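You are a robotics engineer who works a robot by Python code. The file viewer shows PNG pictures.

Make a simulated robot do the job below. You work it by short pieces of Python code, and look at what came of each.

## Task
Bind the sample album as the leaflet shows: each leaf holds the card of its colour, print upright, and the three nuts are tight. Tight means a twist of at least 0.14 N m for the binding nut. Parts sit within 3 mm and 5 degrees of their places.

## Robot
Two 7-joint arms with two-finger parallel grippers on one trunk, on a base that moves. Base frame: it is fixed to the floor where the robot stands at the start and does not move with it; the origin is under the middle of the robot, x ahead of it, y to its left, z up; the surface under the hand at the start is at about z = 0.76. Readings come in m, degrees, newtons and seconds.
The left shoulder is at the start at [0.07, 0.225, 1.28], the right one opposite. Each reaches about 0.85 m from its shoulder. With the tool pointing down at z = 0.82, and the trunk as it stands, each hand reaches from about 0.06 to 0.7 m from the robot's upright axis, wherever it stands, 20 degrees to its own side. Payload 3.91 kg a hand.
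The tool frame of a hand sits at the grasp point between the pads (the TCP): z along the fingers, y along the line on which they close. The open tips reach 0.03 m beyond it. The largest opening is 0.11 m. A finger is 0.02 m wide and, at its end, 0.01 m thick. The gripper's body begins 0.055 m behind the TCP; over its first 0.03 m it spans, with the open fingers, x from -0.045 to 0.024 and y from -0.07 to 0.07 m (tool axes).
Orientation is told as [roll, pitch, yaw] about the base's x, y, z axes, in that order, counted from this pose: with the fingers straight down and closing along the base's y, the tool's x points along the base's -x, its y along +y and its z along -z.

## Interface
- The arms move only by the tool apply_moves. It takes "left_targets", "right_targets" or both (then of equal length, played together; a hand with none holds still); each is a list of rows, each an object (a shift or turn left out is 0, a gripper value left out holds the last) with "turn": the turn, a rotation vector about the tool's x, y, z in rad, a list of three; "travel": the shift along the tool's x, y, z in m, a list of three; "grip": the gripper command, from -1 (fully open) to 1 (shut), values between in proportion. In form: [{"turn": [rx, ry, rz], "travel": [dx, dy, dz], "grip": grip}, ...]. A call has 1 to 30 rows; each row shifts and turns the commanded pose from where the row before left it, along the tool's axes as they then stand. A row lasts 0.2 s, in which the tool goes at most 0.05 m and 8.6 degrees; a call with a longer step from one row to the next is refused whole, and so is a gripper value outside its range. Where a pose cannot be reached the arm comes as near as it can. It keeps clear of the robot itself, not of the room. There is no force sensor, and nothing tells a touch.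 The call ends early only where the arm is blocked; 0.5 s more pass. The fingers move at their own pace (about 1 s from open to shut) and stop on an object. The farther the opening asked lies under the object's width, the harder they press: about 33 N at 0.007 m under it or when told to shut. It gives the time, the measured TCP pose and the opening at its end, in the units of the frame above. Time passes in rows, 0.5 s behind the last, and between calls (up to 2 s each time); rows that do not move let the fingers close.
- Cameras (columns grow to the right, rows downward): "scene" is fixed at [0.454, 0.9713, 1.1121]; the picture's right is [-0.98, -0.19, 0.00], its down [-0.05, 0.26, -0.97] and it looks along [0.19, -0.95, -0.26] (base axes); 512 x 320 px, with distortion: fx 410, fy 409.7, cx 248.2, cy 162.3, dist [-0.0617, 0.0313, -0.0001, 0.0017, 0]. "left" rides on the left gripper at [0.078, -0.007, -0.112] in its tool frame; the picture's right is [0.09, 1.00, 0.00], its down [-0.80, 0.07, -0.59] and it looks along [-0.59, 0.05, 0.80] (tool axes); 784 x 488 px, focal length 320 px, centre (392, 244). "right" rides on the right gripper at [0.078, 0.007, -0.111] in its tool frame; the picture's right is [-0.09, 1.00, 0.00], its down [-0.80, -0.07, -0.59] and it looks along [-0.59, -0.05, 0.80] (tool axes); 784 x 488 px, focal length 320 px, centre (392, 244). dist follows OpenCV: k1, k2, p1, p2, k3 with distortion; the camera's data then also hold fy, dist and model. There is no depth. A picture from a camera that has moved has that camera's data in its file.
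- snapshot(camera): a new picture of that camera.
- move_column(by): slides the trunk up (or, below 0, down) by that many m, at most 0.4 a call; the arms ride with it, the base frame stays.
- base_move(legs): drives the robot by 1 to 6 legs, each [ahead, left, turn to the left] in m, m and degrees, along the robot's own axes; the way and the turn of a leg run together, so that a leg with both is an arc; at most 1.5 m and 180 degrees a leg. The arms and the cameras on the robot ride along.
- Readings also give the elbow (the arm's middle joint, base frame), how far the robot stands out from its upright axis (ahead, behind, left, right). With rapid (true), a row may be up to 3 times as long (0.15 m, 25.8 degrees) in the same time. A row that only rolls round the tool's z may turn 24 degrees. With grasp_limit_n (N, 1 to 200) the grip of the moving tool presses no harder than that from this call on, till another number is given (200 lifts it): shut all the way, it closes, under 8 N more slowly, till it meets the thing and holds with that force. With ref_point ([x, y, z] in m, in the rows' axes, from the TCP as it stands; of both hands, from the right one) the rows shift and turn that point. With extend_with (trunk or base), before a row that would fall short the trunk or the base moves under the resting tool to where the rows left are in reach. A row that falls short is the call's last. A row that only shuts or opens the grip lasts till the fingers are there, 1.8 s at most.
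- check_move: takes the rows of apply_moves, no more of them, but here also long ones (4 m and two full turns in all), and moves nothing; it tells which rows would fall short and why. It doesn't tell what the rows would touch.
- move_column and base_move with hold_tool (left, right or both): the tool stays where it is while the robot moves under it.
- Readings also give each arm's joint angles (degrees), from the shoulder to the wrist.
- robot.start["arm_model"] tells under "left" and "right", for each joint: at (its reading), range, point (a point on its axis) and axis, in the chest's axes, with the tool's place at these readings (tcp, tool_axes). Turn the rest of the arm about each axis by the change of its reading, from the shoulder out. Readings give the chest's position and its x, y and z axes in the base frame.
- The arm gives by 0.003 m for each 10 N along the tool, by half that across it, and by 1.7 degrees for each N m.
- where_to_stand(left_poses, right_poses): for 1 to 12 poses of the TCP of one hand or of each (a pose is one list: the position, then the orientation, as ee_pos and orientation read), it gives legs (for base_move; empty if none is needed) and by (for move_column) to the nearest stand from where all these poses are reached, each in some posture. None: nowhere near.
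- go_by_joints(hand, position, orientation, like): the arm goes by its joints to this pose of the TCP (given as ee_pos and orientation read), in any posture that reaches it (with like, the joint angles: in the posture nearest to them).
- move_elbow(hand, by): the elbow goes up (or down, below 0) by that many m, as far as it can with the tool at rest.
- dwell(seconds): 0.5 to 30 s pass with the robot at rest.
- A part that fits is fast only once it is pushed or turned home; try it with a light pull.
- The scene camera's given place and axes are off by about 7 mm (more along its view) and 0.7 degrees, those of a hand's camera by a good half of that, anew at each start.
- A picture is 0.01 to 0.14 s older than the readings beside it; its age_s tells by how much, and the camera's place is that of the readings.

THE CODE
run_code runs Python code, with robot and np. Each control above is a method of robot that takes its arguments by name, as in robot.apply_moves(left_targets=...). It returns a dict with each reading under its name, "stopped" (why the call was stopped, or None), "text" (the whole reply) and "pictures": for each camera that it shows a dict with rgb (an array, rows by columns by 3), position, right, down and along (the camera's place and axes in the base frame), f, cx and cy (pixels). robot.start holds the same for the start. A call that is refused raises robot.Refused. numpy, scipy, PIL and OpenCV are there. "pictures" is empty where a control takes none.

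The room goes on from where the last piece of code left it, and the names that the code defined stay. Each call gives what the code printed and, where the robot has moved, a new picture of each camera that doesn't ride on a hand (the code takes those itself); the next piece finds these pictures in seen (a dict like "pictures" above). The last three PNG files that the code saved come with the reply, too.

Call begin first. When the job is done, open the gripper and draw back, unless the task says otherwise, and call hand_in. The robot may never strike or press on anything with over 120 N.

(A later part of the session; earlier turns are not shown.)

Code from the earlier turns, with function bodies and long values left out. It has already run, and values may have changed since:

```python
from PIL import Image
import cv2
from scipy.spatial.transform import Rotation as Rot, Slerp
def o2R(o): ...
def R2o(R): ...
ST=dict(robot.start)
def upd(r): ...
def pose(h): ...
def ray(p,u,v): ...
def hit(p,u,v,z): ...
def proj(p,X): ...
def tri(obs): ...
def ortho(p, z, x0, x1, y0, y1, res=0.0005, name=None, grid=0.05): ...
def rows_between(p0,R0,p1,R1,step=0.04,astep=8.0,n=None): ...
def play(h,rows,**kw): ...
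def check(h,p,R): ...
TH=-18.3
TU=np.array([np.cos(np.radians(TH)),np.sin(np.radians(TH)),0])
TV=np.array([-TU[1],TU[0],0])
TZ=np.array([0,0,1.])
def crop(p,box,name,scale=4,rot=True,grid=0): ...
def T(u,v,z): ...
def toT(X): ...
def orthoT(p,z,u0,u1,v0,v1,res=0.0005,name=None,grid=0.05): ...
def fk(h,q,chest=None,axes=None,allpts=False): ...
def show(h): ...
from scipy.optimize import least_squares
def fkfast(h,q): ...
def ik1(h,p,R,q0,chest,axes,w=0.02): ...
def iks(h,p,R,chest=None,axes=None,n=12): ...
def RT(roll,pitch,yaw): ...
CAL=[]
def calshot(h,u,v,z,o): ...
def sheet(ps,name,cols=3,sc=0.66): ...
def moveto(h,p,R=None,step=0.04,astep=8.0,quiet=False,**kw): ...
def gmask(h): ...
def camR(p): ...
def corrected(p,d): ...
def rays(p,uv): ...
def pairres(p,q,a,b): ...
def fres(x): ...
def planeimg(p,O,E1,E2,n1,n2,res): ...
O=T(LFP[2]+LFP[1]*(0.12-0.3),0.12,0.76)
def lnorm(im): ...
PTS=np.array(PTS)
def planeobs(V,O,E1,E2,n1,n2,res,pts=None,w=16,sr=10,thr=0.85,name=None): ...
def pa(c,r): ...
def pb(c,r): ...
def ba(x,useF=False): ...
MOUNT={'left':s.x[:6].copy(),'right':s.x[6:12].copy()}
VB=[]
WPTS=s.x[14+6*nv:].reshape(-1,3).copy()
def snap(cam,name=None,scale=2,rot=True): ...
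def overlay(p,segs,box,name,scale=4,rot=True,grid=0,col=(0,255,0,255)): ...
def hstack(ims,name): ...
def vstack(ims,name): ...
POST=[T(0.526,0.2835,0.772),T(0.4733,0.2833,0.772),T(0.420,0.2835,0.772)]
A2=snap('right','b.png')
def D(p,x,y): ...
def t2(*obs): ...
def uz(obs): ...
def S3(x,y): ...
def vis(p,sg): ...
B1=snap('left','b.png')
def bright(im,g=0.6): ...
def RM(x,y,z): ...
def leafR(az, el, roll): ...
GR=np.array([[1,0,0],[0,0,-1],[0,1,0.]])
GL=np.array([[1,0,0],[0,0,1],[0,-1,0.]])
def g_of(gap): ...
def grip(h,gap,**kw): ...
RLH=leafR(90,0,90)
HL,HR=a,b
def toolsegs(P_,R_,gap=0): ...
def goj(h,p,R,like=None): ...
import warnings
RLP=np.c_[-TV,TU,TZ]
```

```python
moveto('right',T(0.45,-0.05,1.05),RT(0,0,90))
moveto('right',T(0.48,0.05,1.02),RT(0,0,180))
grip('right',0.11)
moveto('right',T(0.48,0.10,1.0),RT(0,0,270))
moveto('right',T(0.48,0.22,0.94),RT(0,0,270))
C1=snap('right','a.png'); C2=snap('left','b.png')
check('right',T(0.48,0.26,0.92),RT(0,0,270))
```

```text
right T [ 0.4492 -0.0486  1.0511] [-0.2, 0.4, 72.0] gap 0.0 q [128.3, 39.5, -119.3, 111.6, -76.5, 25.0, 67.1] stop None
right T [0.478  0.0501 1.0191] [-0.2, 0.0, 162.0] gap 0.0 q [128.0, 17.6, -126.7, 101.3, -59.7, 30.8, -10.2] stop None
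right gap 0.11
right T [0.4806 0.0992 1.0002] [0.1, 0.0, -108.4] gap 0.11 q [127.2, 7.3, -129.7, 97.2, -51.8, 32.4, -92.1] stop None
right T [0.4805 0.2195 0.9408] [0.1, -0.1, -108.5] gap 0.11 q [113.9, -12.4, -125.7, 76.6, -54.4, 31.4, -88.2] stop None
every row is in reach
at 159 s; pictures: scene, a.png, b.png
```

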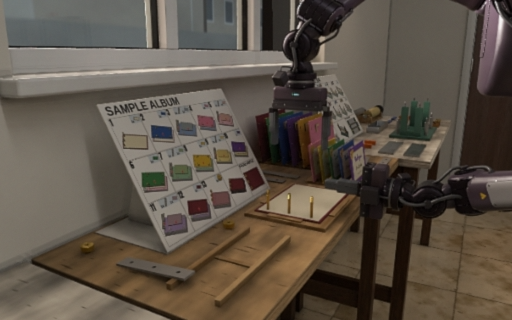

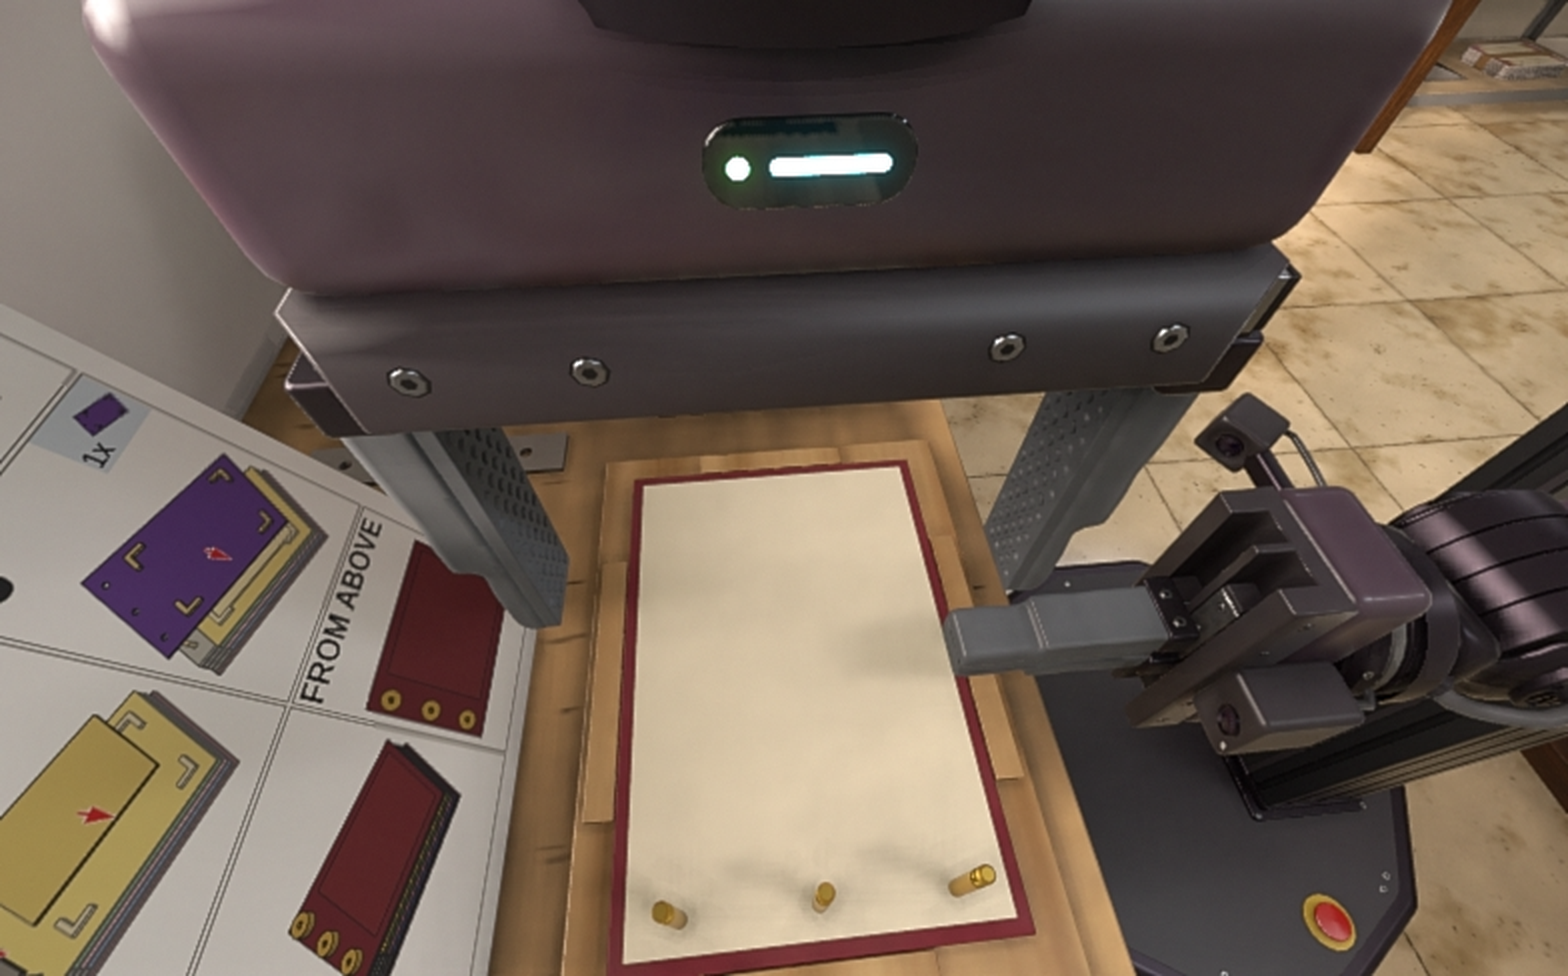

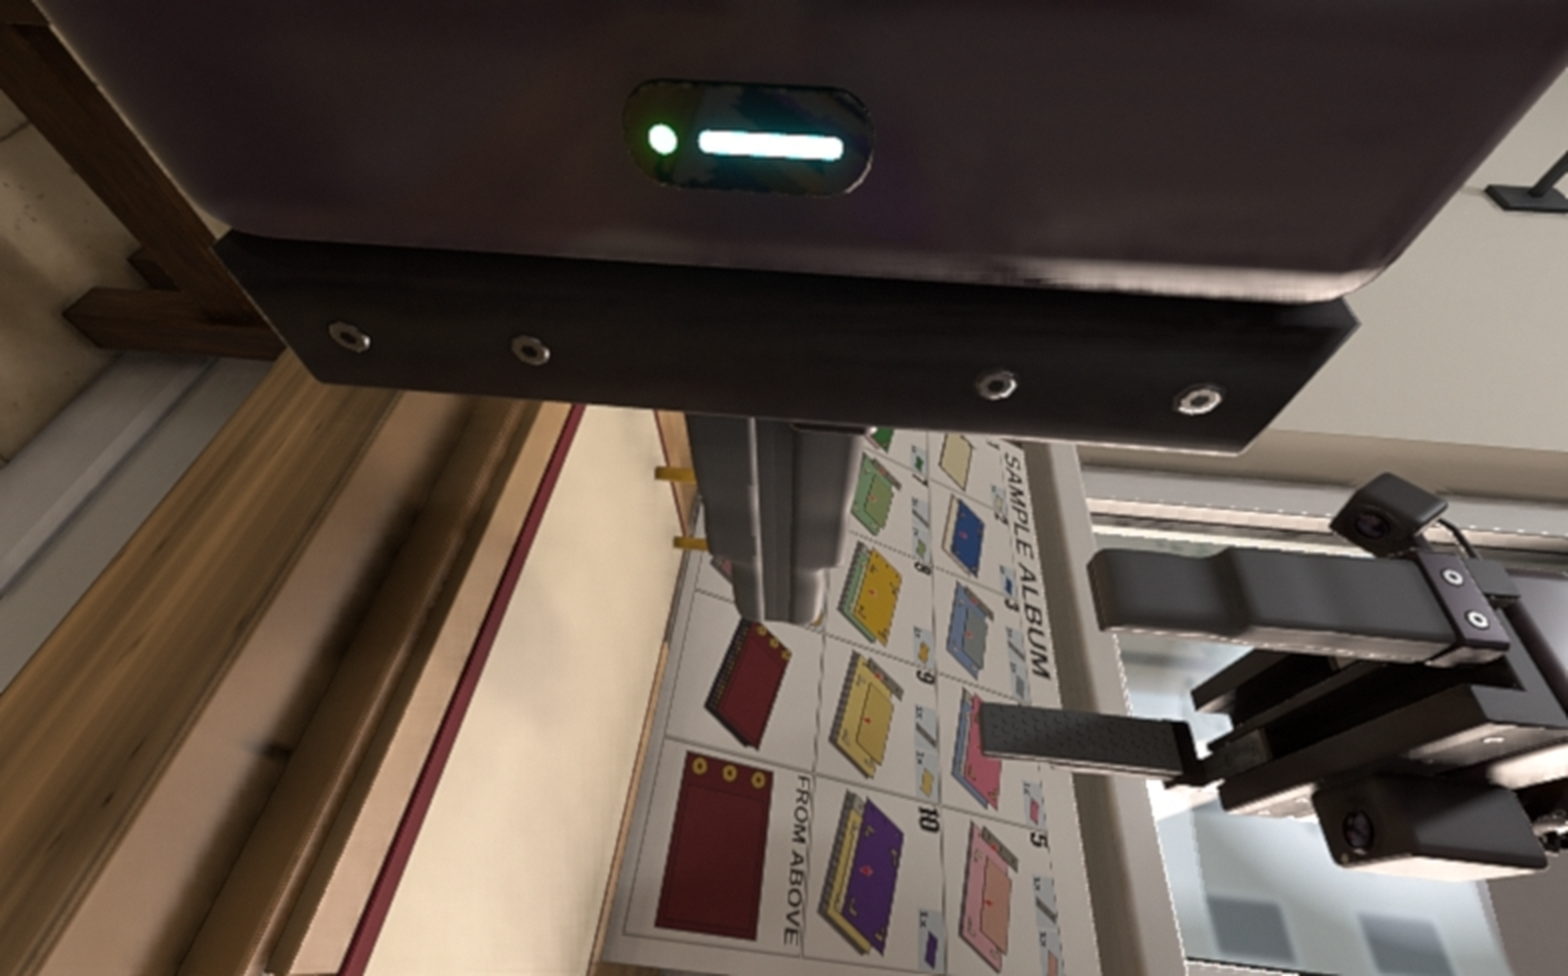

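```python
LP=WPTS[:len(PTS)]; c0=np.median(LP,0); 
for _ in range(3):
    nrm=np.linalg.svd(LP-LP.mean(0))[2][2]; d=(LP-LP.mean(0))@nrm; LP=LP[abs(d)<max(0.0003,2.5*d.std())]
print('plane rms',d.std(),len(LP),toT(nrm))
LE2=np.cross(nrm,TZ);LE2/=np.linalg.norm(LE2);LE2*=np.sign(LE2@TV);LE1=np.cross(LE2,nrm);LE1*=np.sign(LE1[2])
LO=O-nrm*((O-LP.mean(0))@nrm)
LREF=planeobs(VB,LO,LE1,LE2,500,860,0.0005); LREFN=lnorm(LREF)
LC=cv2.goodFeaturesToTrack(LREF[:370],400,0.02,12,blockSize=9)[:,0].astype(int)
def loc(p,verbose=True,extra=None):
    q=p
    for it,sr in enumerate((8,4)):
        im,m,_=planeimg(q,LO,LE1,LE2,400,860,0.0005); N=lnorm(im); w=14; X=[];UV=[]
        for cx,cy in LC:
            if not(w+sr<=cx<860-w-sr and w+sr<=cy<400-w-sr): continue
            if m[cy-w-sr:cy+w+sr+1,cx-w-sr:cx+w+sr+1].min()==0: continue
            r=cv2.matchTemplate(N[cy-w-sr:cy+w+sr+1,cx-w-sr:cx+w+sr+1],LREFN[cy-w:cy+w+1,cx-w:cx+w+1],cv2.TM_CCOEFF_NORMED)
            iy,ix=np.unravel_index(r.argmax(),r.shape)
            if r.max()<0.85 or iy in(0,2*sr) or ix in(0,2*sr): continue
            dy=0.5*(r[iy-1,ix]-r[iy+1,ix])/(r[iy-1,ix]-2*r[iy,ix]+r[iy+1,ix]);dx=0.5*(r[iy,ix-1]-r[iy,ix+1])/(r[iy,ix-1]-2*r[iy,ix]+r[iy,ix+1])
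            X.append(LO+cy*0.0005*LE1+cx*0.0005*LE2);UV.append(proj(q,LO+(cy+iy-sr+dy)*0.0005*LE1+(cx+ix-sr+dx)*0.0005*LE2))
        if len(X)<8:
            print('loc: few points',len(X)); return p
        X=np.array(X);UV=np.array(UV); P0=p['tcp'][0]
        def mk(x):
            q=dict(p);Rd=Rot.from_rotvec(x[3:]).as_matrix();q['position']=P0+Rd@(p['position']-P0)+x[:3]
            for a in('right','down','along'): q[a]=Rd@p[a]
            q['tcp']=(P0+x[:3],Rd@p['tcp'][1]); return q
        def f(x):
            r=(proj(mk(x),X)-UV)/0.25; r=r/np.sqrt(1+(r**2).sum(1,keepdims=True)/4)
            return np.r_[r.ravel(),x[:3]/0.0007,x[3:]/np.radians(0.07)]
        s=least_squares(f,np.zeros(6) if it==0 else s.x,x_scale=0.001); q=mk(s.x)
    if verbose: print('loc n',len(X),'res',round(float(np.median(abs(s.fun[:-6])))*0.25,3),'d',np.round(toT(s.x[:3])*1000,2),np.round(np.degrees(s.x[3:]),2))
    return q
C1l=loc(C1)
moveto('left',T(0.33,0.26,0.86),RLP@GL)
CS=[C1l]
for u,v,z,o in[(0.475,0.235,0.885,(0,0,270)),(0.475,0.24,0.90,(0,0,230))]:
    moveto('right',T(u,v,z),RT(*o)); CS.append(loc(snap('right')))
ims=[]
for p in CS:
    ims.append(hstack([orthoT(p,0.82,toT(X)[0]-0.012,toT(X)[0]+0.012,0.2715,0.2955,0.00005,None,0.004) for X in POST],None))
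vstack(ims,'a.png')
```

```text
plane rms 7.664011823029311e-05 126 [-0.86600824 -0.00478251  0.50000686]
loc n 44 res 0.049 d [-0.76  1.03 -0.14] [ 0.02 -0.    0.01]
left T [0.328  0.2586 0.8591] [-90.1, 0.0, 72.0] gap 0.0 q [-41.4, 21.7, -40.7, 115.4, 47.4, 22.5, 94.8] stop None
right T [0.4763 0.2346 0.8839] [0.1, 0.0, -108.5] gap 0.11 q [101.8, -14.4, -122.7, 69.1, -59.8, 22.6, -93.5] stop None
loc n 22 res 0.048 d [-0.4  -0.56 -0.53] [ 0.   -0.01 -0.02]
right T [0.4726 0.2409 0.8998] [0.0, -0.2, -147.9] gap 0.11 q [98.2, -12.9, -114.1, 66.3, -69.2, 17.6, -59.8] stop None
loc: few points 3
at 164 s; pictures: scene, a.png
```

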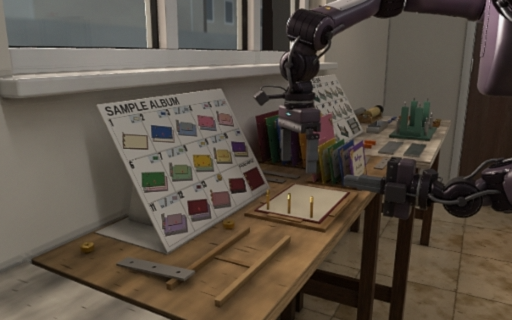

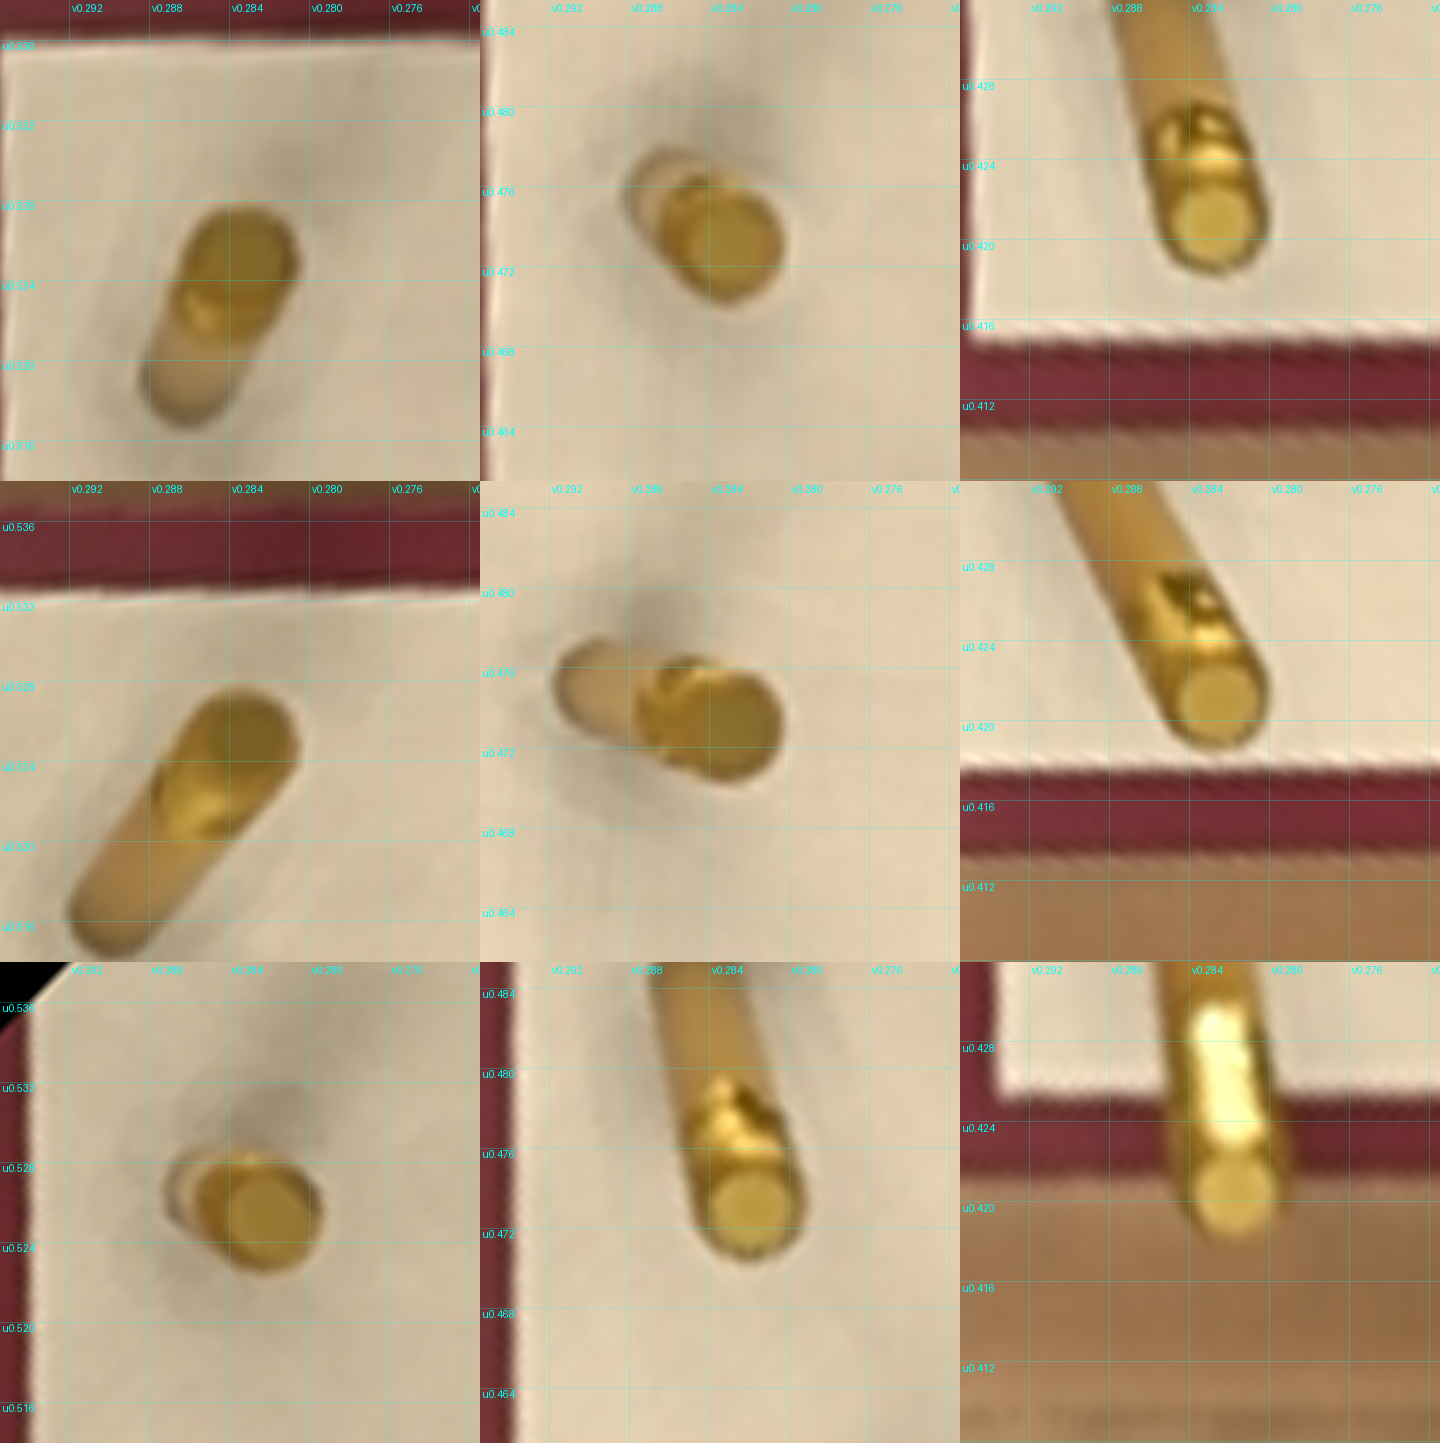

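```python
PC=T(0.4730,0.2831,0.820); JA=np.radians(0.18)
JU=np.cos(JA)*TU+np.sin(JA)*TV; JV=-np.sin(JA)*TU+np.cos(JA)*TV
RLP=np.c_[-JV,JU,TZ]; HS=0.05215
POST=[PC+HS*JU,PC,PC-HS*JU]
def rel(h,d=(0,0,0),w=(0,0,0),n=1,about=None,hold=0,**kw):
    # shift d (world) and turn w (world rotvec) about a point
    p0,R0=pose(h); Rw=Rot.from_rotvec(np.array(w,float)).as_matrix()
    p1=p0+np.array(d,float) if about is None else about+Rw@(p0-about)+np.array(d,float)
    rows=rows_between(p0,R0,p1,Rw@R0,n=n)+[{'travel':[0,0,0]}]*hold
    return play(h,rows,**kw)
moveto('right',T(0.48,0.225,0.93),RT(0,0,270))
p=loc(snap('right'),False); b=p['tcp']
for d in[(0,0,0),(0,0,0),(0,0,0),(.001,0,0),(.001,0,0),(-.001,0,0),(0,.001,0),(0,-.001,0),(0,-.001,0),(0,0,-.001),(0,0,-.01),(0,0,-.01),(0,0,0),(0,0,.02)]:
    rel('right',T(*d)); q0=snap('right'); q=loc(q0,False)
    print(d,'true',np.round(toT(q['tcp'][0]-b[0])*1000,2),np.round(np.degrees(toT(Rot.from_matrix(q['tcp'][1]@b[1].T).as_rotvec())),2),'read',np.round(toT(q0['tcp'][0]-b[0])*1000,2))
```

```text
right T [0.4805 0.2239 0.9294] [-0.1, 0.1, -108.5] gap 0.11 q [106.6, -10.9, -118.9, 72.1, -63.6, 25.2, -95.3] stop None
(0, 0, 0) true [-0.07  0.1   0.02] [-0.    0.01 -0.09] read [ 0.28  0.22 -0.9 ]
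(0, 0, 0) true [-0.72  0.96 -1.15] [-0.06  0.03 -0.05] read [ 0.19  0.19 -1.  ]
(0, 0, 0) true [-0.87  1.05 -1.25] [-0.06  0.13 -0.05] read [ 0.06  0.25 -1.1 ]
(0.001, 0, 0) true [-0.27  0.76 -1.14] [-0.07  0.13 -0.05] read [ 0.56 -0.   -1.  ]
(0.001, 0, 0) true [ 3.1   1.04 -0.54] [-0.03  0.13 -0.09] read [ 3.85  0.87 -0.1 ]
(-0.001, 0, 0) true [0.23 0.43 1.26] [-0.03  0.03 -0.07] read [0.63 0.44 1.1 ]
(0, 0.001, 0) true [ 1.51  2.61 -1.78] [-0.04  0.16 -0.03] read [ 1.64  1.83 -0.5 ]
(0, -0.001, 0) true [2.65 1.8  0.38] [-0.03  0.1  -0.07] read [2.94 1.41 0.6 ]
(0, -0.001, 0) true [ 2.21  0.27 -0.64] [-0.05  0.02 -0.02] read [ 1.32 -0.07  0.3 ]
(0, 0, -0.001) true [ 1.92 -1.22 -0.74] [-0.05  0.01 -0.07] read [ 1.83 -0.64 -1.2 ]
(0, 0, -0.01) true [-0.51 -0.18 -9.85] [-0.02  0.13 -0.04] read [ 0.72 -1.43 -9.9 ]
(0, 0, -0.01) true [  1.83  -0.63 -21.12] [-0.05  0.09 -0.03] read [  0.97  -1.24 -21.  ]
(0, 0, 0) true [  1.26   0.98 -21.85] [-0.07  0.   -0.04] read [  0.82   0.82 -21.6 ]
(0, 0, 0.02) true [-0.45  1.88 -2.65] [ 0.12  0.07 -0.07] read [ 0.44  0.69 -1.4 ]
at 172 s; pictures: scene
```

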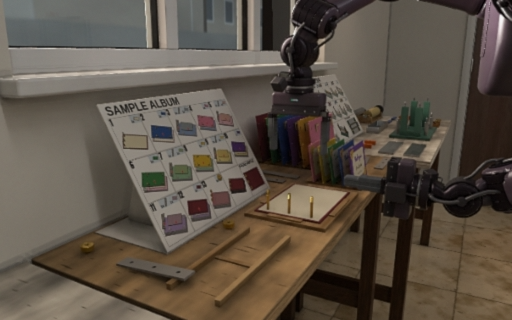

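```python
def rep(tag):
    q0=snap('right'); q=loc(q0,False)
    print(tag,ST['t'],'true',np.round(toT(q['tcp'][0]-b[0])*1000,2),np.round(np.degrees(toT(Rot.from_matrix(q['tcp'][1]@b[1].T).as_rotvec())),2),'read',np.round(toT(q0['tcp'][0]-b[0])*1000,2),'L',np.round(toT(ST['left_ee_pos'])*1000,1),'ch',ST['chest position'],ST['right_joint angles'])
for i in range(2): rep('snap')
for i in range(3): upd(robot.dwell(seconds=1.0)); rep('dwell')
for i in range(3): rel('left',T(0,0,0.003)); rep('left move')
for i in range(4): rel('right',T(0,0,0),hold=5); rep('hold5')
for i in range(4): rel('right',T(0.002*(-1)**i,0,0),n=4,hold=3); rep('slow')
```

```text
snap 172.5 true [-0.46  1.87 -2.65] [ 0.12  0.07 -0.07] read [ 0.44  0.69 -1.4 ] L [327.7 258.7 859.1] ch [0.0444, 0.1241, 1.2215] [106.4, -10.6, -118.9, 72.3, -63.6, 24.9, -95.1]
snap 172.5 true [-0.46  1.87 -2.65] [ 0.12  0.07 -0.07] read [ 0.44  0.69 -1.4 ] L [327.7 258.7 859.1] ch [0.0444, 0.1241, 1.2215] [106.4, -10.6, -118.9, 72.3, -63.6, 24.9, -95.1]
dwell 173.5 true [ 0.64 -1.33 -1.82] [-0.1   0.04 -0.02] read [ 0.91 -1.36 -1.6 ] L [328.  258.8 859.1] ch [0.0448, 0.1241, 1.2215] [106.5, -10.6, -118.9, 72.4, -63.6, 24.9, -95.2]
dwell 174.5 true [ 0.83 -0.89 -1.55] [-0.1   0.04 -0.02] read [ 1.07 -0.89 -1.4 ] L [328.  258.8 859.1] ch [0.0448, 0.1241, 1.2215] [106.5, -10.7, -118.9, 72.2, -63.7, 25.0, -95.2]
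dwell 175.5 true [ 0.81 -0.82 -1.54] [-0.1   0.04 -0.02] read [ 1.07 -0.89 -1.4 ] L [328.  258.8 859.1] ch [0.0448, 0.1241, 1.2215] [106.5, -10.7, -118.9, 72.2, -63.7, 25.0, -95.2]
left move 176.2 true [ 0.8  -0.81 -1.54] [-0.1   0.04 -0.02] read [ 1.07 -0.89 -1.4 ] L [330.7 259.1 862. ] ch [0.0448, 0.1241, 1.2215] [106.5, -10.7, -118.9, 72.2, -63.7, 25.0, -95.2]
left move 176.7 true [ 0.84 -0.88 -1.55] [-0.1   0.04 -0.02] read [ 1.07 -0.89 -1.4 ] L [329.8 258.9 864.3] ch [0.0448, 0.1242, 1.2215] [106.5, -10.7, -118.9, 72.2, -63.7, 25.0, -95.2]
left move 177.2 true [ 0.81 -0.92 -1.55] [-0.1   0.04 -0.02] read [ 1.07 -0.89 -1.4 ] L [329.5 258.  867.4] ch [0.0447, 0.1242, 1.2215] [106.5, -10.7, -118.9, 72.2, -63.7, 25.0, -95.2]
hold5 178.5 true [ 0.82 -0.82 -1.55] [-0.1   0.04 -0.02] read [ 1.07 -0.89 -1.4 ] L [329.5 258.  867.3] ch [0.0448, 0.1241, 1.2215] [106.5, -10.7, -118.9, 72.2, -63.7, 25.0, -95.2]
hold5 179.8 true [ 0.82 -0.82 -1.55] [-0.1   0.04 -0.02] read [ 1.07 -0.89 -1.4 ] L [329.5 258.  867.3] ch [0.0448, 0.1241, 1.2215] [106.5, -10.7, -118.9, 72.2, -63.7, 25.0, -95.2]
hold5 181.1 true [ 0.82 -0.82 -1.55] [-0.1   0.04 -0.02] read [ 1.07 -0.89 -1.4 ] L [329.5 258.  867.3] ch [0.0448, 0.1241, 1.2215] [106.5, -10.7, -118.9, 72.2, -63.7, 25.0, -95.2]
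hold5 182.4 true [ 0.82 -0.82 -1.54] [-0.1   0.04 -0.02] read [ 1.07 -0.89 -1.4 ] L [329.5 258.  867.3] ch [0.0448, 0.1241, 1.2215] [106.5, -10.7, -118.9, 72.2, -63.7, 25.0, -95.2]
slow 183.9 true [ 2.23 -0.26 -0.19] [-0.07  0.14 -0.05] read [ 2.94 -0.17 -1.  ] L [329.5 258.  867.3] ch [0.0448, 0.1241, 1.2215] [106.4, -10.8, -119.0, 71.8, -63.7, 25.2, -95.5]
slow 185.4 true [ 0.47 -2.03 -2.57] [-0.04  0.05 -0.08] read [ 1.48 -1.18 -1.6 ] L [329.5 258.  867.3] ch [0.0448, 0.1241, 1.2215] [106.5, -10.7, -118.9, 72.1, -63.7, 25.1, -95.3]
slow 186.9 true [ 4.21  0.06 -1.73] [-0.06  0.15 -0.03] read [ 4.11 -0.2  -1.5 ] L [329.5 258.  867.3] ch [0.0448, 0.1241, 1.2215] [106.4, -11.0, -119.1, 71.5, -63.6, 25.4, -95.6]
slow 188.4 true [ 2.54  0.39 -0.46] [-0.   -0.   -0.06] read [ 1.8   0.09 -0.5 ] L [329.5 258.  867.3] ch [0.0448, 0.1241, 1.2215] [106.5, -10.7, -118.9, 72.0, -63.7, 25.1, -95.3]
at 188 s; pictures: scene
```

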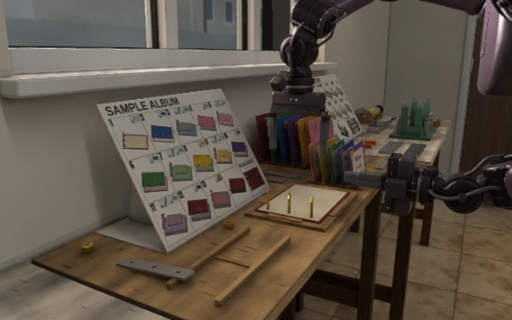

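```python
def rep(tag):
    q0=snap('right'); q=loc(q0,False)
    print(tag,ST['t'],'true',np.round(toT(q['tcp'][0]-b[0])*1000,2),np.round(np.degrees(toT(Rot.from_matrix(q['tcp'][1]@b[1].T).as_rotvec())),2),'read',np.round(toT(q0['tcp'][0]-b[0])*1000,2))
upd(robot.dwell(seconds=2.0)); rep('start')
for d in[(.0005,0,0),(0,.002,0),(0,0,-.002),(0,0,-.01)]:
    rel('right',T(*d),n=2); rep(str(d))
    for i in range(5): upd(robot.dwell(seconds=0.5)); rep('  dwell')
```

```text
start 190.4 true [ 2.49  0.35 -0.52] [-0.    0.1  -0.06] read [ 1.8   0.09 -0.6 ]
(0.0005, 0, 0) 190.9 true [ 2.49  0.35 -0.52] [-0.    0.   -0.06] read [ 1.8   0.09 -0.6 ]
  dwell 191.4 true [ 2.49  0.34 -0.52] [-0.   -0.   -0.06] read [ 1.8   0.09 -0.6 ]
  dwell 191.9 true [ 2.49  0.35 -0.51] [-0.   -0.   -0.06] read [ 1.8   0.09 -0.6 ]
  dwell 192.4 true [ 2.5   0.34 -0.51] [-0.01  0.   -0.06] read [ 1.8   0.09 -0.6 ]
  dwell 192.9 true [ 2.49  0.34 -0.53] [-0.   -0.   -0.06] read [ 1.8   0.09 -0.6 ]
  dwell 193.5 true [ 2.49  0.34 -0.53] [-0.   -0.   -0.06] read [ 1.8   0.09 -0.6 ]
(0, 0.002, 0) 194.1 true [ 2.04  2.99 -1.08] [-0.05  0.12 -0.06] read [ 1.87  3.06 -0.9 ]
  dwell 194.6 true [ 2.19  2.68 -1.15] [-0.05  0.12 -0.05] read [ 2.06  2.81 -1.  ]
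  dwell 195.1 true [ 2.15  2.71 -1.1 ] [-0.05  0.12 -0.05] read [ 2.06  2.81 -0.9 ]
  dwell 195.6 true [ 2.31  2.65 -1.09] [-0.05  0.02 -0.05] read [ 2.18  2.74 -0.9 ]
  dwell 196.2 true [ 2.16  2.72 -1.11] [-0.05  0.12 -0.05] read [ 2.06  2.81 -0.9 ]
  dwell 196.7 true [ 2.16  2.64 -1.1 ] [-0.05  0.12 -0.05] read [ 2.06  2.81 -0.9 ]
(0, 0, -0.002) 197.3 true [ 1.27  1.66 -2.49] [-0.04  0.13 -0.05] read [ 1.68  1.73 -2.4 ]
  dwell 197.8 true [ 1.22  1.82 -2.39] [-0.04  0.12 -0.06] read [ 1.64  1.83 -2.3 ]
  dwell 198.3 true [ 1.12  1.91 -2.21] [-0.04  0.02 -0.05] read [ 1.61  1.92 -2.2 ]
  dwell 198.8 true [ 1.15  1.8  -2.31] [-0.04  0.03 -0.06] read [ 1.64  1.83 -2.3 ]
  dwell 199.3 true [ 1.16  1.8  -2.32] [-0.04  0.12 -0.06] read [ 1.64  1.83 -2.3 ]
  dwell 199.9 true [ 1.16  1.8  -2.32] [-0.04  0.12 -0.06] read [ 1.64  1.83 -2.3 ]
(0, 0, -0.01) 200.6 true [  0.7    0.57 -11.41] [-0.11  0.15 -0.03] read [  1.96   0.88 -11.6 ]
  dwell 201.1 true [  0.47   0.76 -11.31] [-0.11  0.16 -0.03] read [  1.8    1.04 -11.5 ]
  dwell 201.6 true [  0.57   0.7  -11.17] [-0.11  0.16 -0.03] read [  1.83   0.94 -11.4 ]
  dwell 202.1 true [  0.48   0.67 -11.15] [-0.11  0.16 -0.03] read [  1.83   0.94 -11.4 ]
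  dwell 202.7 true [  0.56   0.7  -11.17] [-0.11  0.16 -0.03] read [  1.83   0.94 -11.4 ]
  dwell 203.2 true [  0.52   0.81 -11.28] [-0.11  0.16 -0.03] read [  1.8    1.04 -11.5 ]
at 203 s; pictures: scene
```

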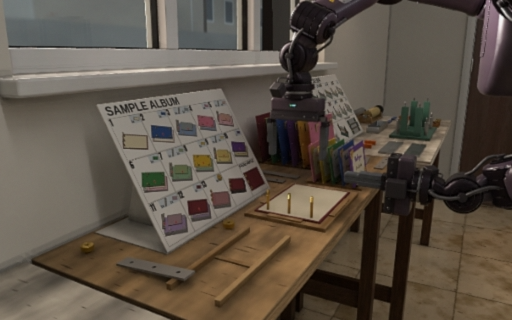

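```python
for d in[-0.003,-0.005,-0.01,-0.01,0.028]:
    upd(robot.move_column(by=d)); rep(str(d))
    upd(robot.dwell(seconds=1)); rep('  dwell'); print('   L',np.round(toT(ST['left_ee_pos'])*1000,1),ST['chest position'])
```

```text
-0.003 204.0 true [  1.37   1.59 -17.13] [-0.04  0.04 -0.03] read [  1.58   0.75 -16.2 ]
  dwell 205.0 true [  1.57   1.97 -17.12] [-0.04  0.14 -0.02] read [  1.67   1.1  -16.3 ]
   L [328.9 258.7 865.2] [0.045, 0.124, 1.2162]
-0.005 205.7 true [  0.06   1.03 -20.04] [-0.03  0.13 -0.07] read [  1.33   0.88 -19.9 ]
  dwell 206.7 true [  0.05   1.11 -20.08] [-0.02  0.12 -0.07] read [  1.29   0.98 -20.  ]
   L [329.4 259.5 858.8] [0.0439, 0.1229, 1.2125]
-0.01 207.6 true [  1.82   1.77 -31.39] [-0.04  0.04 -0.03] read [  2.69   1.23 -30.3 ]
  dwell 208.6 true [  1.76   1.86 -31.69] [-0.05  0.15 -0.02] read [  2.65   1.32 -30.6 ]
   L [330.4 259.5 850.8] [0.0436, 0.1239, 1.2034]
-0.01 209.5 true [  0.95   1.56 -42.11] [-0.05  0.06 -0.02] read [  2.05   1.23 -40.7 ]
  dwell 210.5 true [  1.02   1.74 -42.54] [-0.05  0.16 -0.01] read [  2.12   1.35 -41.  ]
   L [328.8 259.  839.9] [0.0443, 0.1232, 1.1931]
0.028 211.5 true [  2.36   2.06 -12.94] [-0.03  0.13 -0.05] read [  2.97   1.64 -11.7 ]
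  dwell 212.5 true [  2.12   1.85 -12.53] [-0.02  0.04 -0.06] read [  2.72   1.45 -11.3 ]
   L [330.2 258.5 868.5] [0.0436, 0.123, 1.2174]
at 213 s; pictures: scene
```

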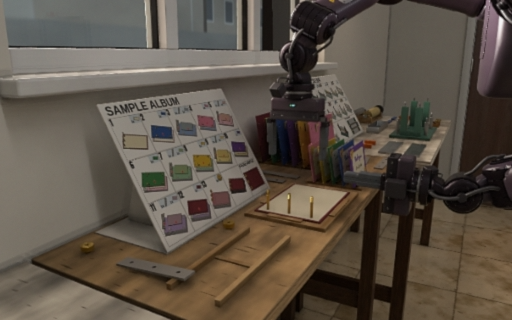

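```python
def rep(tag):
    q0=snap('right'); q=loc(q0,False); P_,R_=q0['tcp']
    print(tag,ST['t'],'true',np.round(toT(q['position']-b['position'])*1000,2),np.round(np.degrees(toT(Rot.from_matrix(camR(q)@camR(b).T).as_rotvec())),2),'camread',np.round(toT(q0['position']-b['position'])*1000,2),'cam in tool',np.round(R_.T@(q0['position']-P_)*1000,1))
b=loc(snap('right'))
for d in[(0,0,0),(.0005,0,0),(.001,0,0),(-.001,0,0),(0,.001,0),(0,-.002,0),(0,0,-.001),(0,0,-.01),(0,0,.02)]:
    rel('right',T(*d),n=2); rep(str(d)); upd(robot.dwell(seconds=1)); rep('  dwell')
for d in[-0.005,0.005]:
    upd(robot.move_column(by=d)); rep('col'+str(d))
```

```text
loc n 37 res 0.069 d [-0.6   0.4  -1.23] [ 0.06 -0.02 -0.02]
(0, 0, 0) 213.0 true [-0.03  0.02  0.02] [0.   0.01 0.01] camread [ 0.56 -0.28  1.14] cam in tool [  80.9    8.  -118.1]
  dwell 214.0 true [-0.    0.    0.04] [0.   0.01 0.01] camread [ 0.56 -0.28  1.24] cam in tool [  80.8    7.9 -118.1]
(0.0005, 0, 0) 214.5 true [-0.03  0.01  0.04] [0. 0. 0.] camread [ 0.56 -0.28  1.14] cam in tool [  80.9    8.  -118. ]
  dwell 215.5 true [-0.    0.    0.04] [0.   0.01 0.  ] camread [ 0.56 -0.28  1.24] cam in tool [  80.8    7.9 -118.1]
(0.001, 0, 0) 216.0 true [ 0.41  0.02 -0.02] [-0.04 -0.03 -0.03] camread [ 0.69 -0.34  0.04] cam in tool [  80.3    8.5 -118.9]
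  dwell 217.0 true [ 0.58 -0.17  0.03] [-0.04 -0.04 -0.03] camread [ 0.81 -0.4   0.14] cam in tool [  80.3    8.5 -118.9]
(-0.001, 0, 0) 217.5 true [ 0.58 -0.15  0.02] [-0.04 -0.04 -0.03] camread [ 0.81 -0.4   0.14] cam in tool [  80.3    8.6 -118.9]
  dwell 218.5 true [ 0.56 -0.14  0.  ] [-0.05 -0.04 -0.03] camread [ 0.81 -0.4   0.14] cam in tool [  80.3    8.6 -118.9]
(0, 0.001, 0) 219.1 true [0.23 0.4  0.37] [-0.03 -0.06 -0.04] camread [0.43 0.1  0.44] cam in tool [  81.2    8.3 -117.6]
  dwell 220.1 true [0.01 0.29 0.21] [-0.03 -0.03  0.01] camread [-0.27  0.3   1.14] cam in tool [  81.4    7.4 -118.5]
(0, -0.002, 0) 221.0 true [-0.34 -0.94 -0.15] [-0.05 -0.1  -0.06] camread [ 0.42 -0.84 -0.26] cam in tool [  80.5    8.4 -118.1]
  dwell 222.0 true [ 0.17 -1.09 -0.41] [-0.06 -0.1  -0.07] camread [ 0.9  -1.   -0.66] cam in tool [  80.5    8.2 -118. ]
(0, 0, -0.001) 222.5 true [-0.41 -1.18 -1.04] [-0.02 -0.04 -0.06] camread [ 0.02 -1.2  -1.56] cam in tool [  80.8    9.  -117.9]
  dwell 223.5 true [-0.27 -1.26 -1.02] [-0.02 -0.04 -0.09] camread [ 0.15 -1.26 -1.46] cam in tool [  80.8    9.1 -117.9]
(0, 0, -0.01) 224.2 true [  0.69  -0.95 -11.09] [-0.02  0.07 -0.01] camread [  1.29  -1.83 -10.76] cam in tool [  80.8    8.9 -118.7]
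  dwell 225.2 true [  0.56  -1.13 -10.87] [-0.03  0.02 -0.03] camread [  1.13  -1.98 -10.56] cam in tool [  80.9    9.1 -118.7]
(0, 0, 0.02) 226.0 true [ 0.17 -0.84 10.2 ] [ 0.03 -0.   -0.06] camread [-0.19 -1.17 10.05] cam in tool [  79.4    7.4 -117.8]
  dwell 227.0 true [ 0.14 -0.68  9.72] [-0.02  0.01 -0.05] camread [-0.13 -1.04  9.54] cam in tool [  79.3    7.3 -117.9]
col-0.005 227.7 true [-0.07 -0.61  3.75] [-0.09 -0.07 -0.08] camread [-0.39 -0.91  4.24] cam in tool [  80.7    7.4 -118.3]
col0.005 228.5 true [-0.24 -1.19  9.63] [-0.02 -0.06 -0.06] camread [ 0.71 -0.75 11.04] cam in tool [  81.4    7.6 -118.8]
at 228 s; pictures: scene
```

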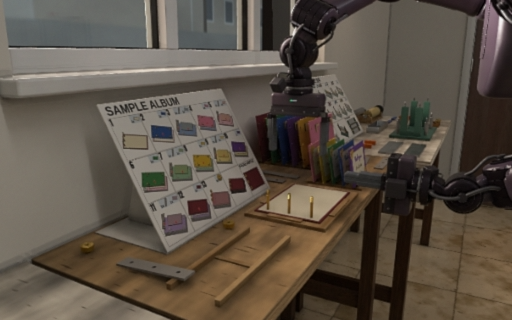

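```python
CT={}
for h in('left','right'):
    ps=[corrected(p,MOUNT[h]) for p in CAL if p['hand']==h]
    pos=np.array([p['tcp'][1].T@(p['position']-p['tcp'][0]) for p in ps]); rr=Rot.from_matrix([p['tcp'][1].T@camR(p) for p in ps])
    CT[h]=(pos.mean(0),rr.mean().as_matrix()); print(h,pos.mean(0),pos.std(0),np.degrees((rr*rr.mean().inv()).as_rotvec().std(0)))
def settcp(p):
    c,Rc=CT[p['hand']]; Rt=camR(p)@Rc.T; p['tcp']=(p['position']-Rt@c,Rt); return p
def snap(cam,name=None,scale=2,rot=True):
    r=upd(robot.snapshot(camera=cam)); p=r['pictures'][cam]
    if cam!='scene':
        p=corrected(p,MOUNT[cam]); p['hand']=cam; P_,R_=pose(cam)
        p['position']=0.5*(p['position']+P_+R_@CT[cam][0]); settcp(p); p['both']={h:pose(h) for h in('left','right')}
    if name:
        im=Image.fromarray(p['rgb'])
        if scale!=1: im=im.resize((int(im.width*scale),int(im.height*scale)),Image.LANCZOS)
        if rot and cam!='scene': im=im.rotate(180)
        im.save(name)
    return p
ims=[]
for p,p2 in((HL,B1),(HR,A2)):
    q=settcp(dict(p)); q['rgb']=np.asarray(bright(Image.fromarray(p['rgb']),0.45)); q2=settcp(dict(p2))
    ims.append(hstack([overlay(q,toolsegs(*q['tcp']),(340,165,450,295),None,4),overlay(q2,toolsegs(*q2['tcp'],0.11),(220,150,320,280),None,4),overlay(q2,toolsegs(*q2['tcp'],0.11),(470,150,570,280),None,4)],None))
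vstack(ims,'a.png')
```

```text
left [ 0.07433727 -0.00795116 -0.11321994] [0.000689   0.00096718 0.00092005] [0.08828111 0.07628224 0.06317485]
right [ 0.08222627  0.00708721 -0.11830532] [0.00135062 0.00151264 0.0007927 ] [0.08482485 0.08493335 0.06180009]
at 228 s; pictures: a.png
```

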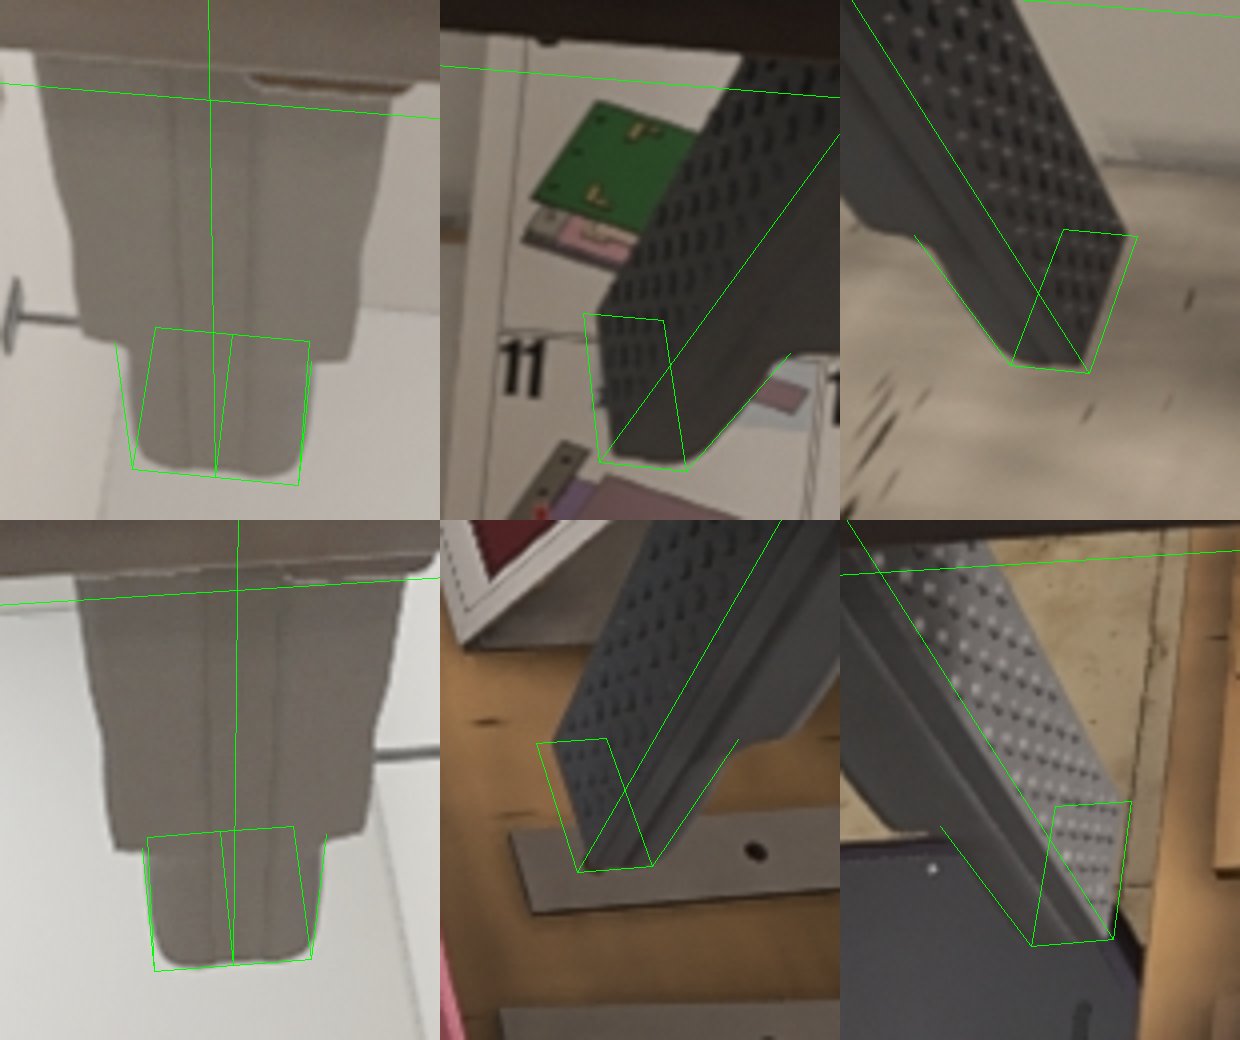

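```python
def base_to(u,v,**kw):
    x,y,hd=ST['robot x, y, heading']; d=T(u,v,0)[:2]-[x,y]; c,s_=np.cos(np.radians(hd)),np.sin(np.radians(hd))
    turn=TH-hd if abs(TH-hd)>0.7 else 0
    r=upd(robot.base_move(legs=[[float(c*d[0]+s_*d[1]),float(-s_*d[0]+c*d[1]),float(turn)]],**kw))
    x,y,hd=ST['robot x, y, heading']; print('base',np.round(toT([x,y,0])[:2],3),hd,ST['stopped']); 
    if ST['stopped']: print(r['text']); raise RuntimeError('base')
    return r
def col_to(z):
    by=z-ST['chest position'][2]
    if abs(by)>0.012: upd(robot.move_column(by=float(by)))
def Rpick(phi): return Rot.from_rotvec(-TV*np.radians(phi)).as_matrix()@RT(0,0,90)
def pick_pose(Eu,Ez,v,phi,d):
    R_=Rpick(np.float64(phi)); return T(Eu,v,Ez)-(0.03-d)*R_[:,2],R_
def path(h,poses,step=0.04,astep=8,hold=0,tol=0.006,**kw):
    p0,R0=pose(h); rows=[]
    for ps in poses:
        rr=rows_between(p0,R0,np.array(ps[0]),ps[1],step,astep)
        if len(ps)>2 and ps[2] is not None:
            for r in rr: r['grip']=g_of(ps[2])
        rows+=rr; p0,R0=np.array(ps[0]),ps[1]
    r=play(h,rows+[{'travel':[0,0,0]}]*hold,**kw)
    p1,R1=pose(h); e=np.linalg.norm(p1-p0); a=np.degrees(np.linalg.norm(Rot.from_matrix(R1.T@R0).as_rotvec())); show(h)
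    if e>tol or a>2:
        print('SHORT',h,round(e,4),round(a,1),[l for l in r['text'].split('\n') if 'reach' in l or 'block' in l or 'short' in l]); raise RuntimeError('short')
    return r
def checkpath(h,poses):
    p0,R0=pose(h); rows=[]
    for ps in poses:
        rows+=rows_between(p0,R0,np.array(ps[0]),ps[1],n=1); p0,R0=np.array(ps[0]),ps[1]
    t=robot.check_move(**{h+'_targets':rows})['text']; print(t); return 'every row' in t
path('right',[(T(0.47,0.08,1.02),RT(0,0,260)),(T(0.45,-0.05,1.04),RT(0,0,180)),(T(0.45,-0.08,1.05),RT(0,0,90),0.016)])
path('left',[(T(0.385,0.25,0.95),RLP@GL),(T(0.42,0.27,1.03),RLH@GL)])
col_to(1.28)
base_to(0.08,-0.03)
show('left');show('right')
VL=-0.2125
checkpath('right',[pick_pose(0.692,0.916,VL,15,-0.04),pick_pose(0.692,0.916,VL,15,0.016),pick_pose(0.671,0.918,VL,-2,0.016),pick_pose(0.665,1.08,VL,3,0.016),pick_pose(0.55,1.1,VL,3,0.016)])
```

```text
right T [ 0.45   -0.0797  1.0488] [-0.1, 0.1, 71.6] gap 0.0161 q [130.8, 43.3, -123.5, 112.1, -75.9, 24.8, 63.2] stop None
left T [0.4194 0.271  1.0298] [-175.1, -89.7, 66.7] gap 0.0 q [22.2, 72.6, -41.6, 110.8, -22.7, 55.4, 50.1] stop None
base [ 0.083 -0.025] -18.6 None
left T [0.5008 0.1133 1.0893] [-155.7, -89.6, 47.2] gap 0.0 q [22.8, 72.8, -42.4, 110.9, -22.0, 55.4, 50.6] stop None
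right T [ 0.5293 -0.2369  1.1095] [0.0, 0.1, 71.7] gap 0.0161 q [131.2, 43.5, -123.5, 112.6, -76.0, 25.0, 63.2] stop None
every row is in reach
at 243 s; pictures: scene
```

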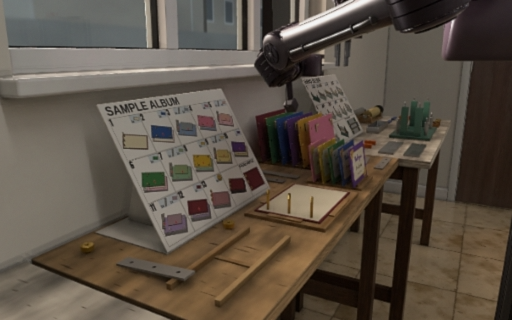

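```python
path('right',[pick_pose(0.62,0.97,VL,15,0),pick_pose(0.692,0.916,VL,15,-0.012)])
a=snap('right');b=snap('left','b.png')
def edgesegs(us,z,v0,v1): return [[T(u,v,z) for v in np.linspace(v0,v1,8)] for u in us]
overlay(a,edgesegs([0.656,0.692,0.728],0.916,-0.30,-0.1035)+toolsegs(*a['tcp'],0.016),(192,0,592,300),'a.png',3)
```

```text
right T [ 0.6814 -0.2127  0.9557] [-15.1, -0.1, 71.9] gap 0.0161 q [104.2, 29.5, -125.6, 84.1, -53.6, 2.5, 55.4] stop None
at 245 s; pictures: scene, b.png, a.png
```

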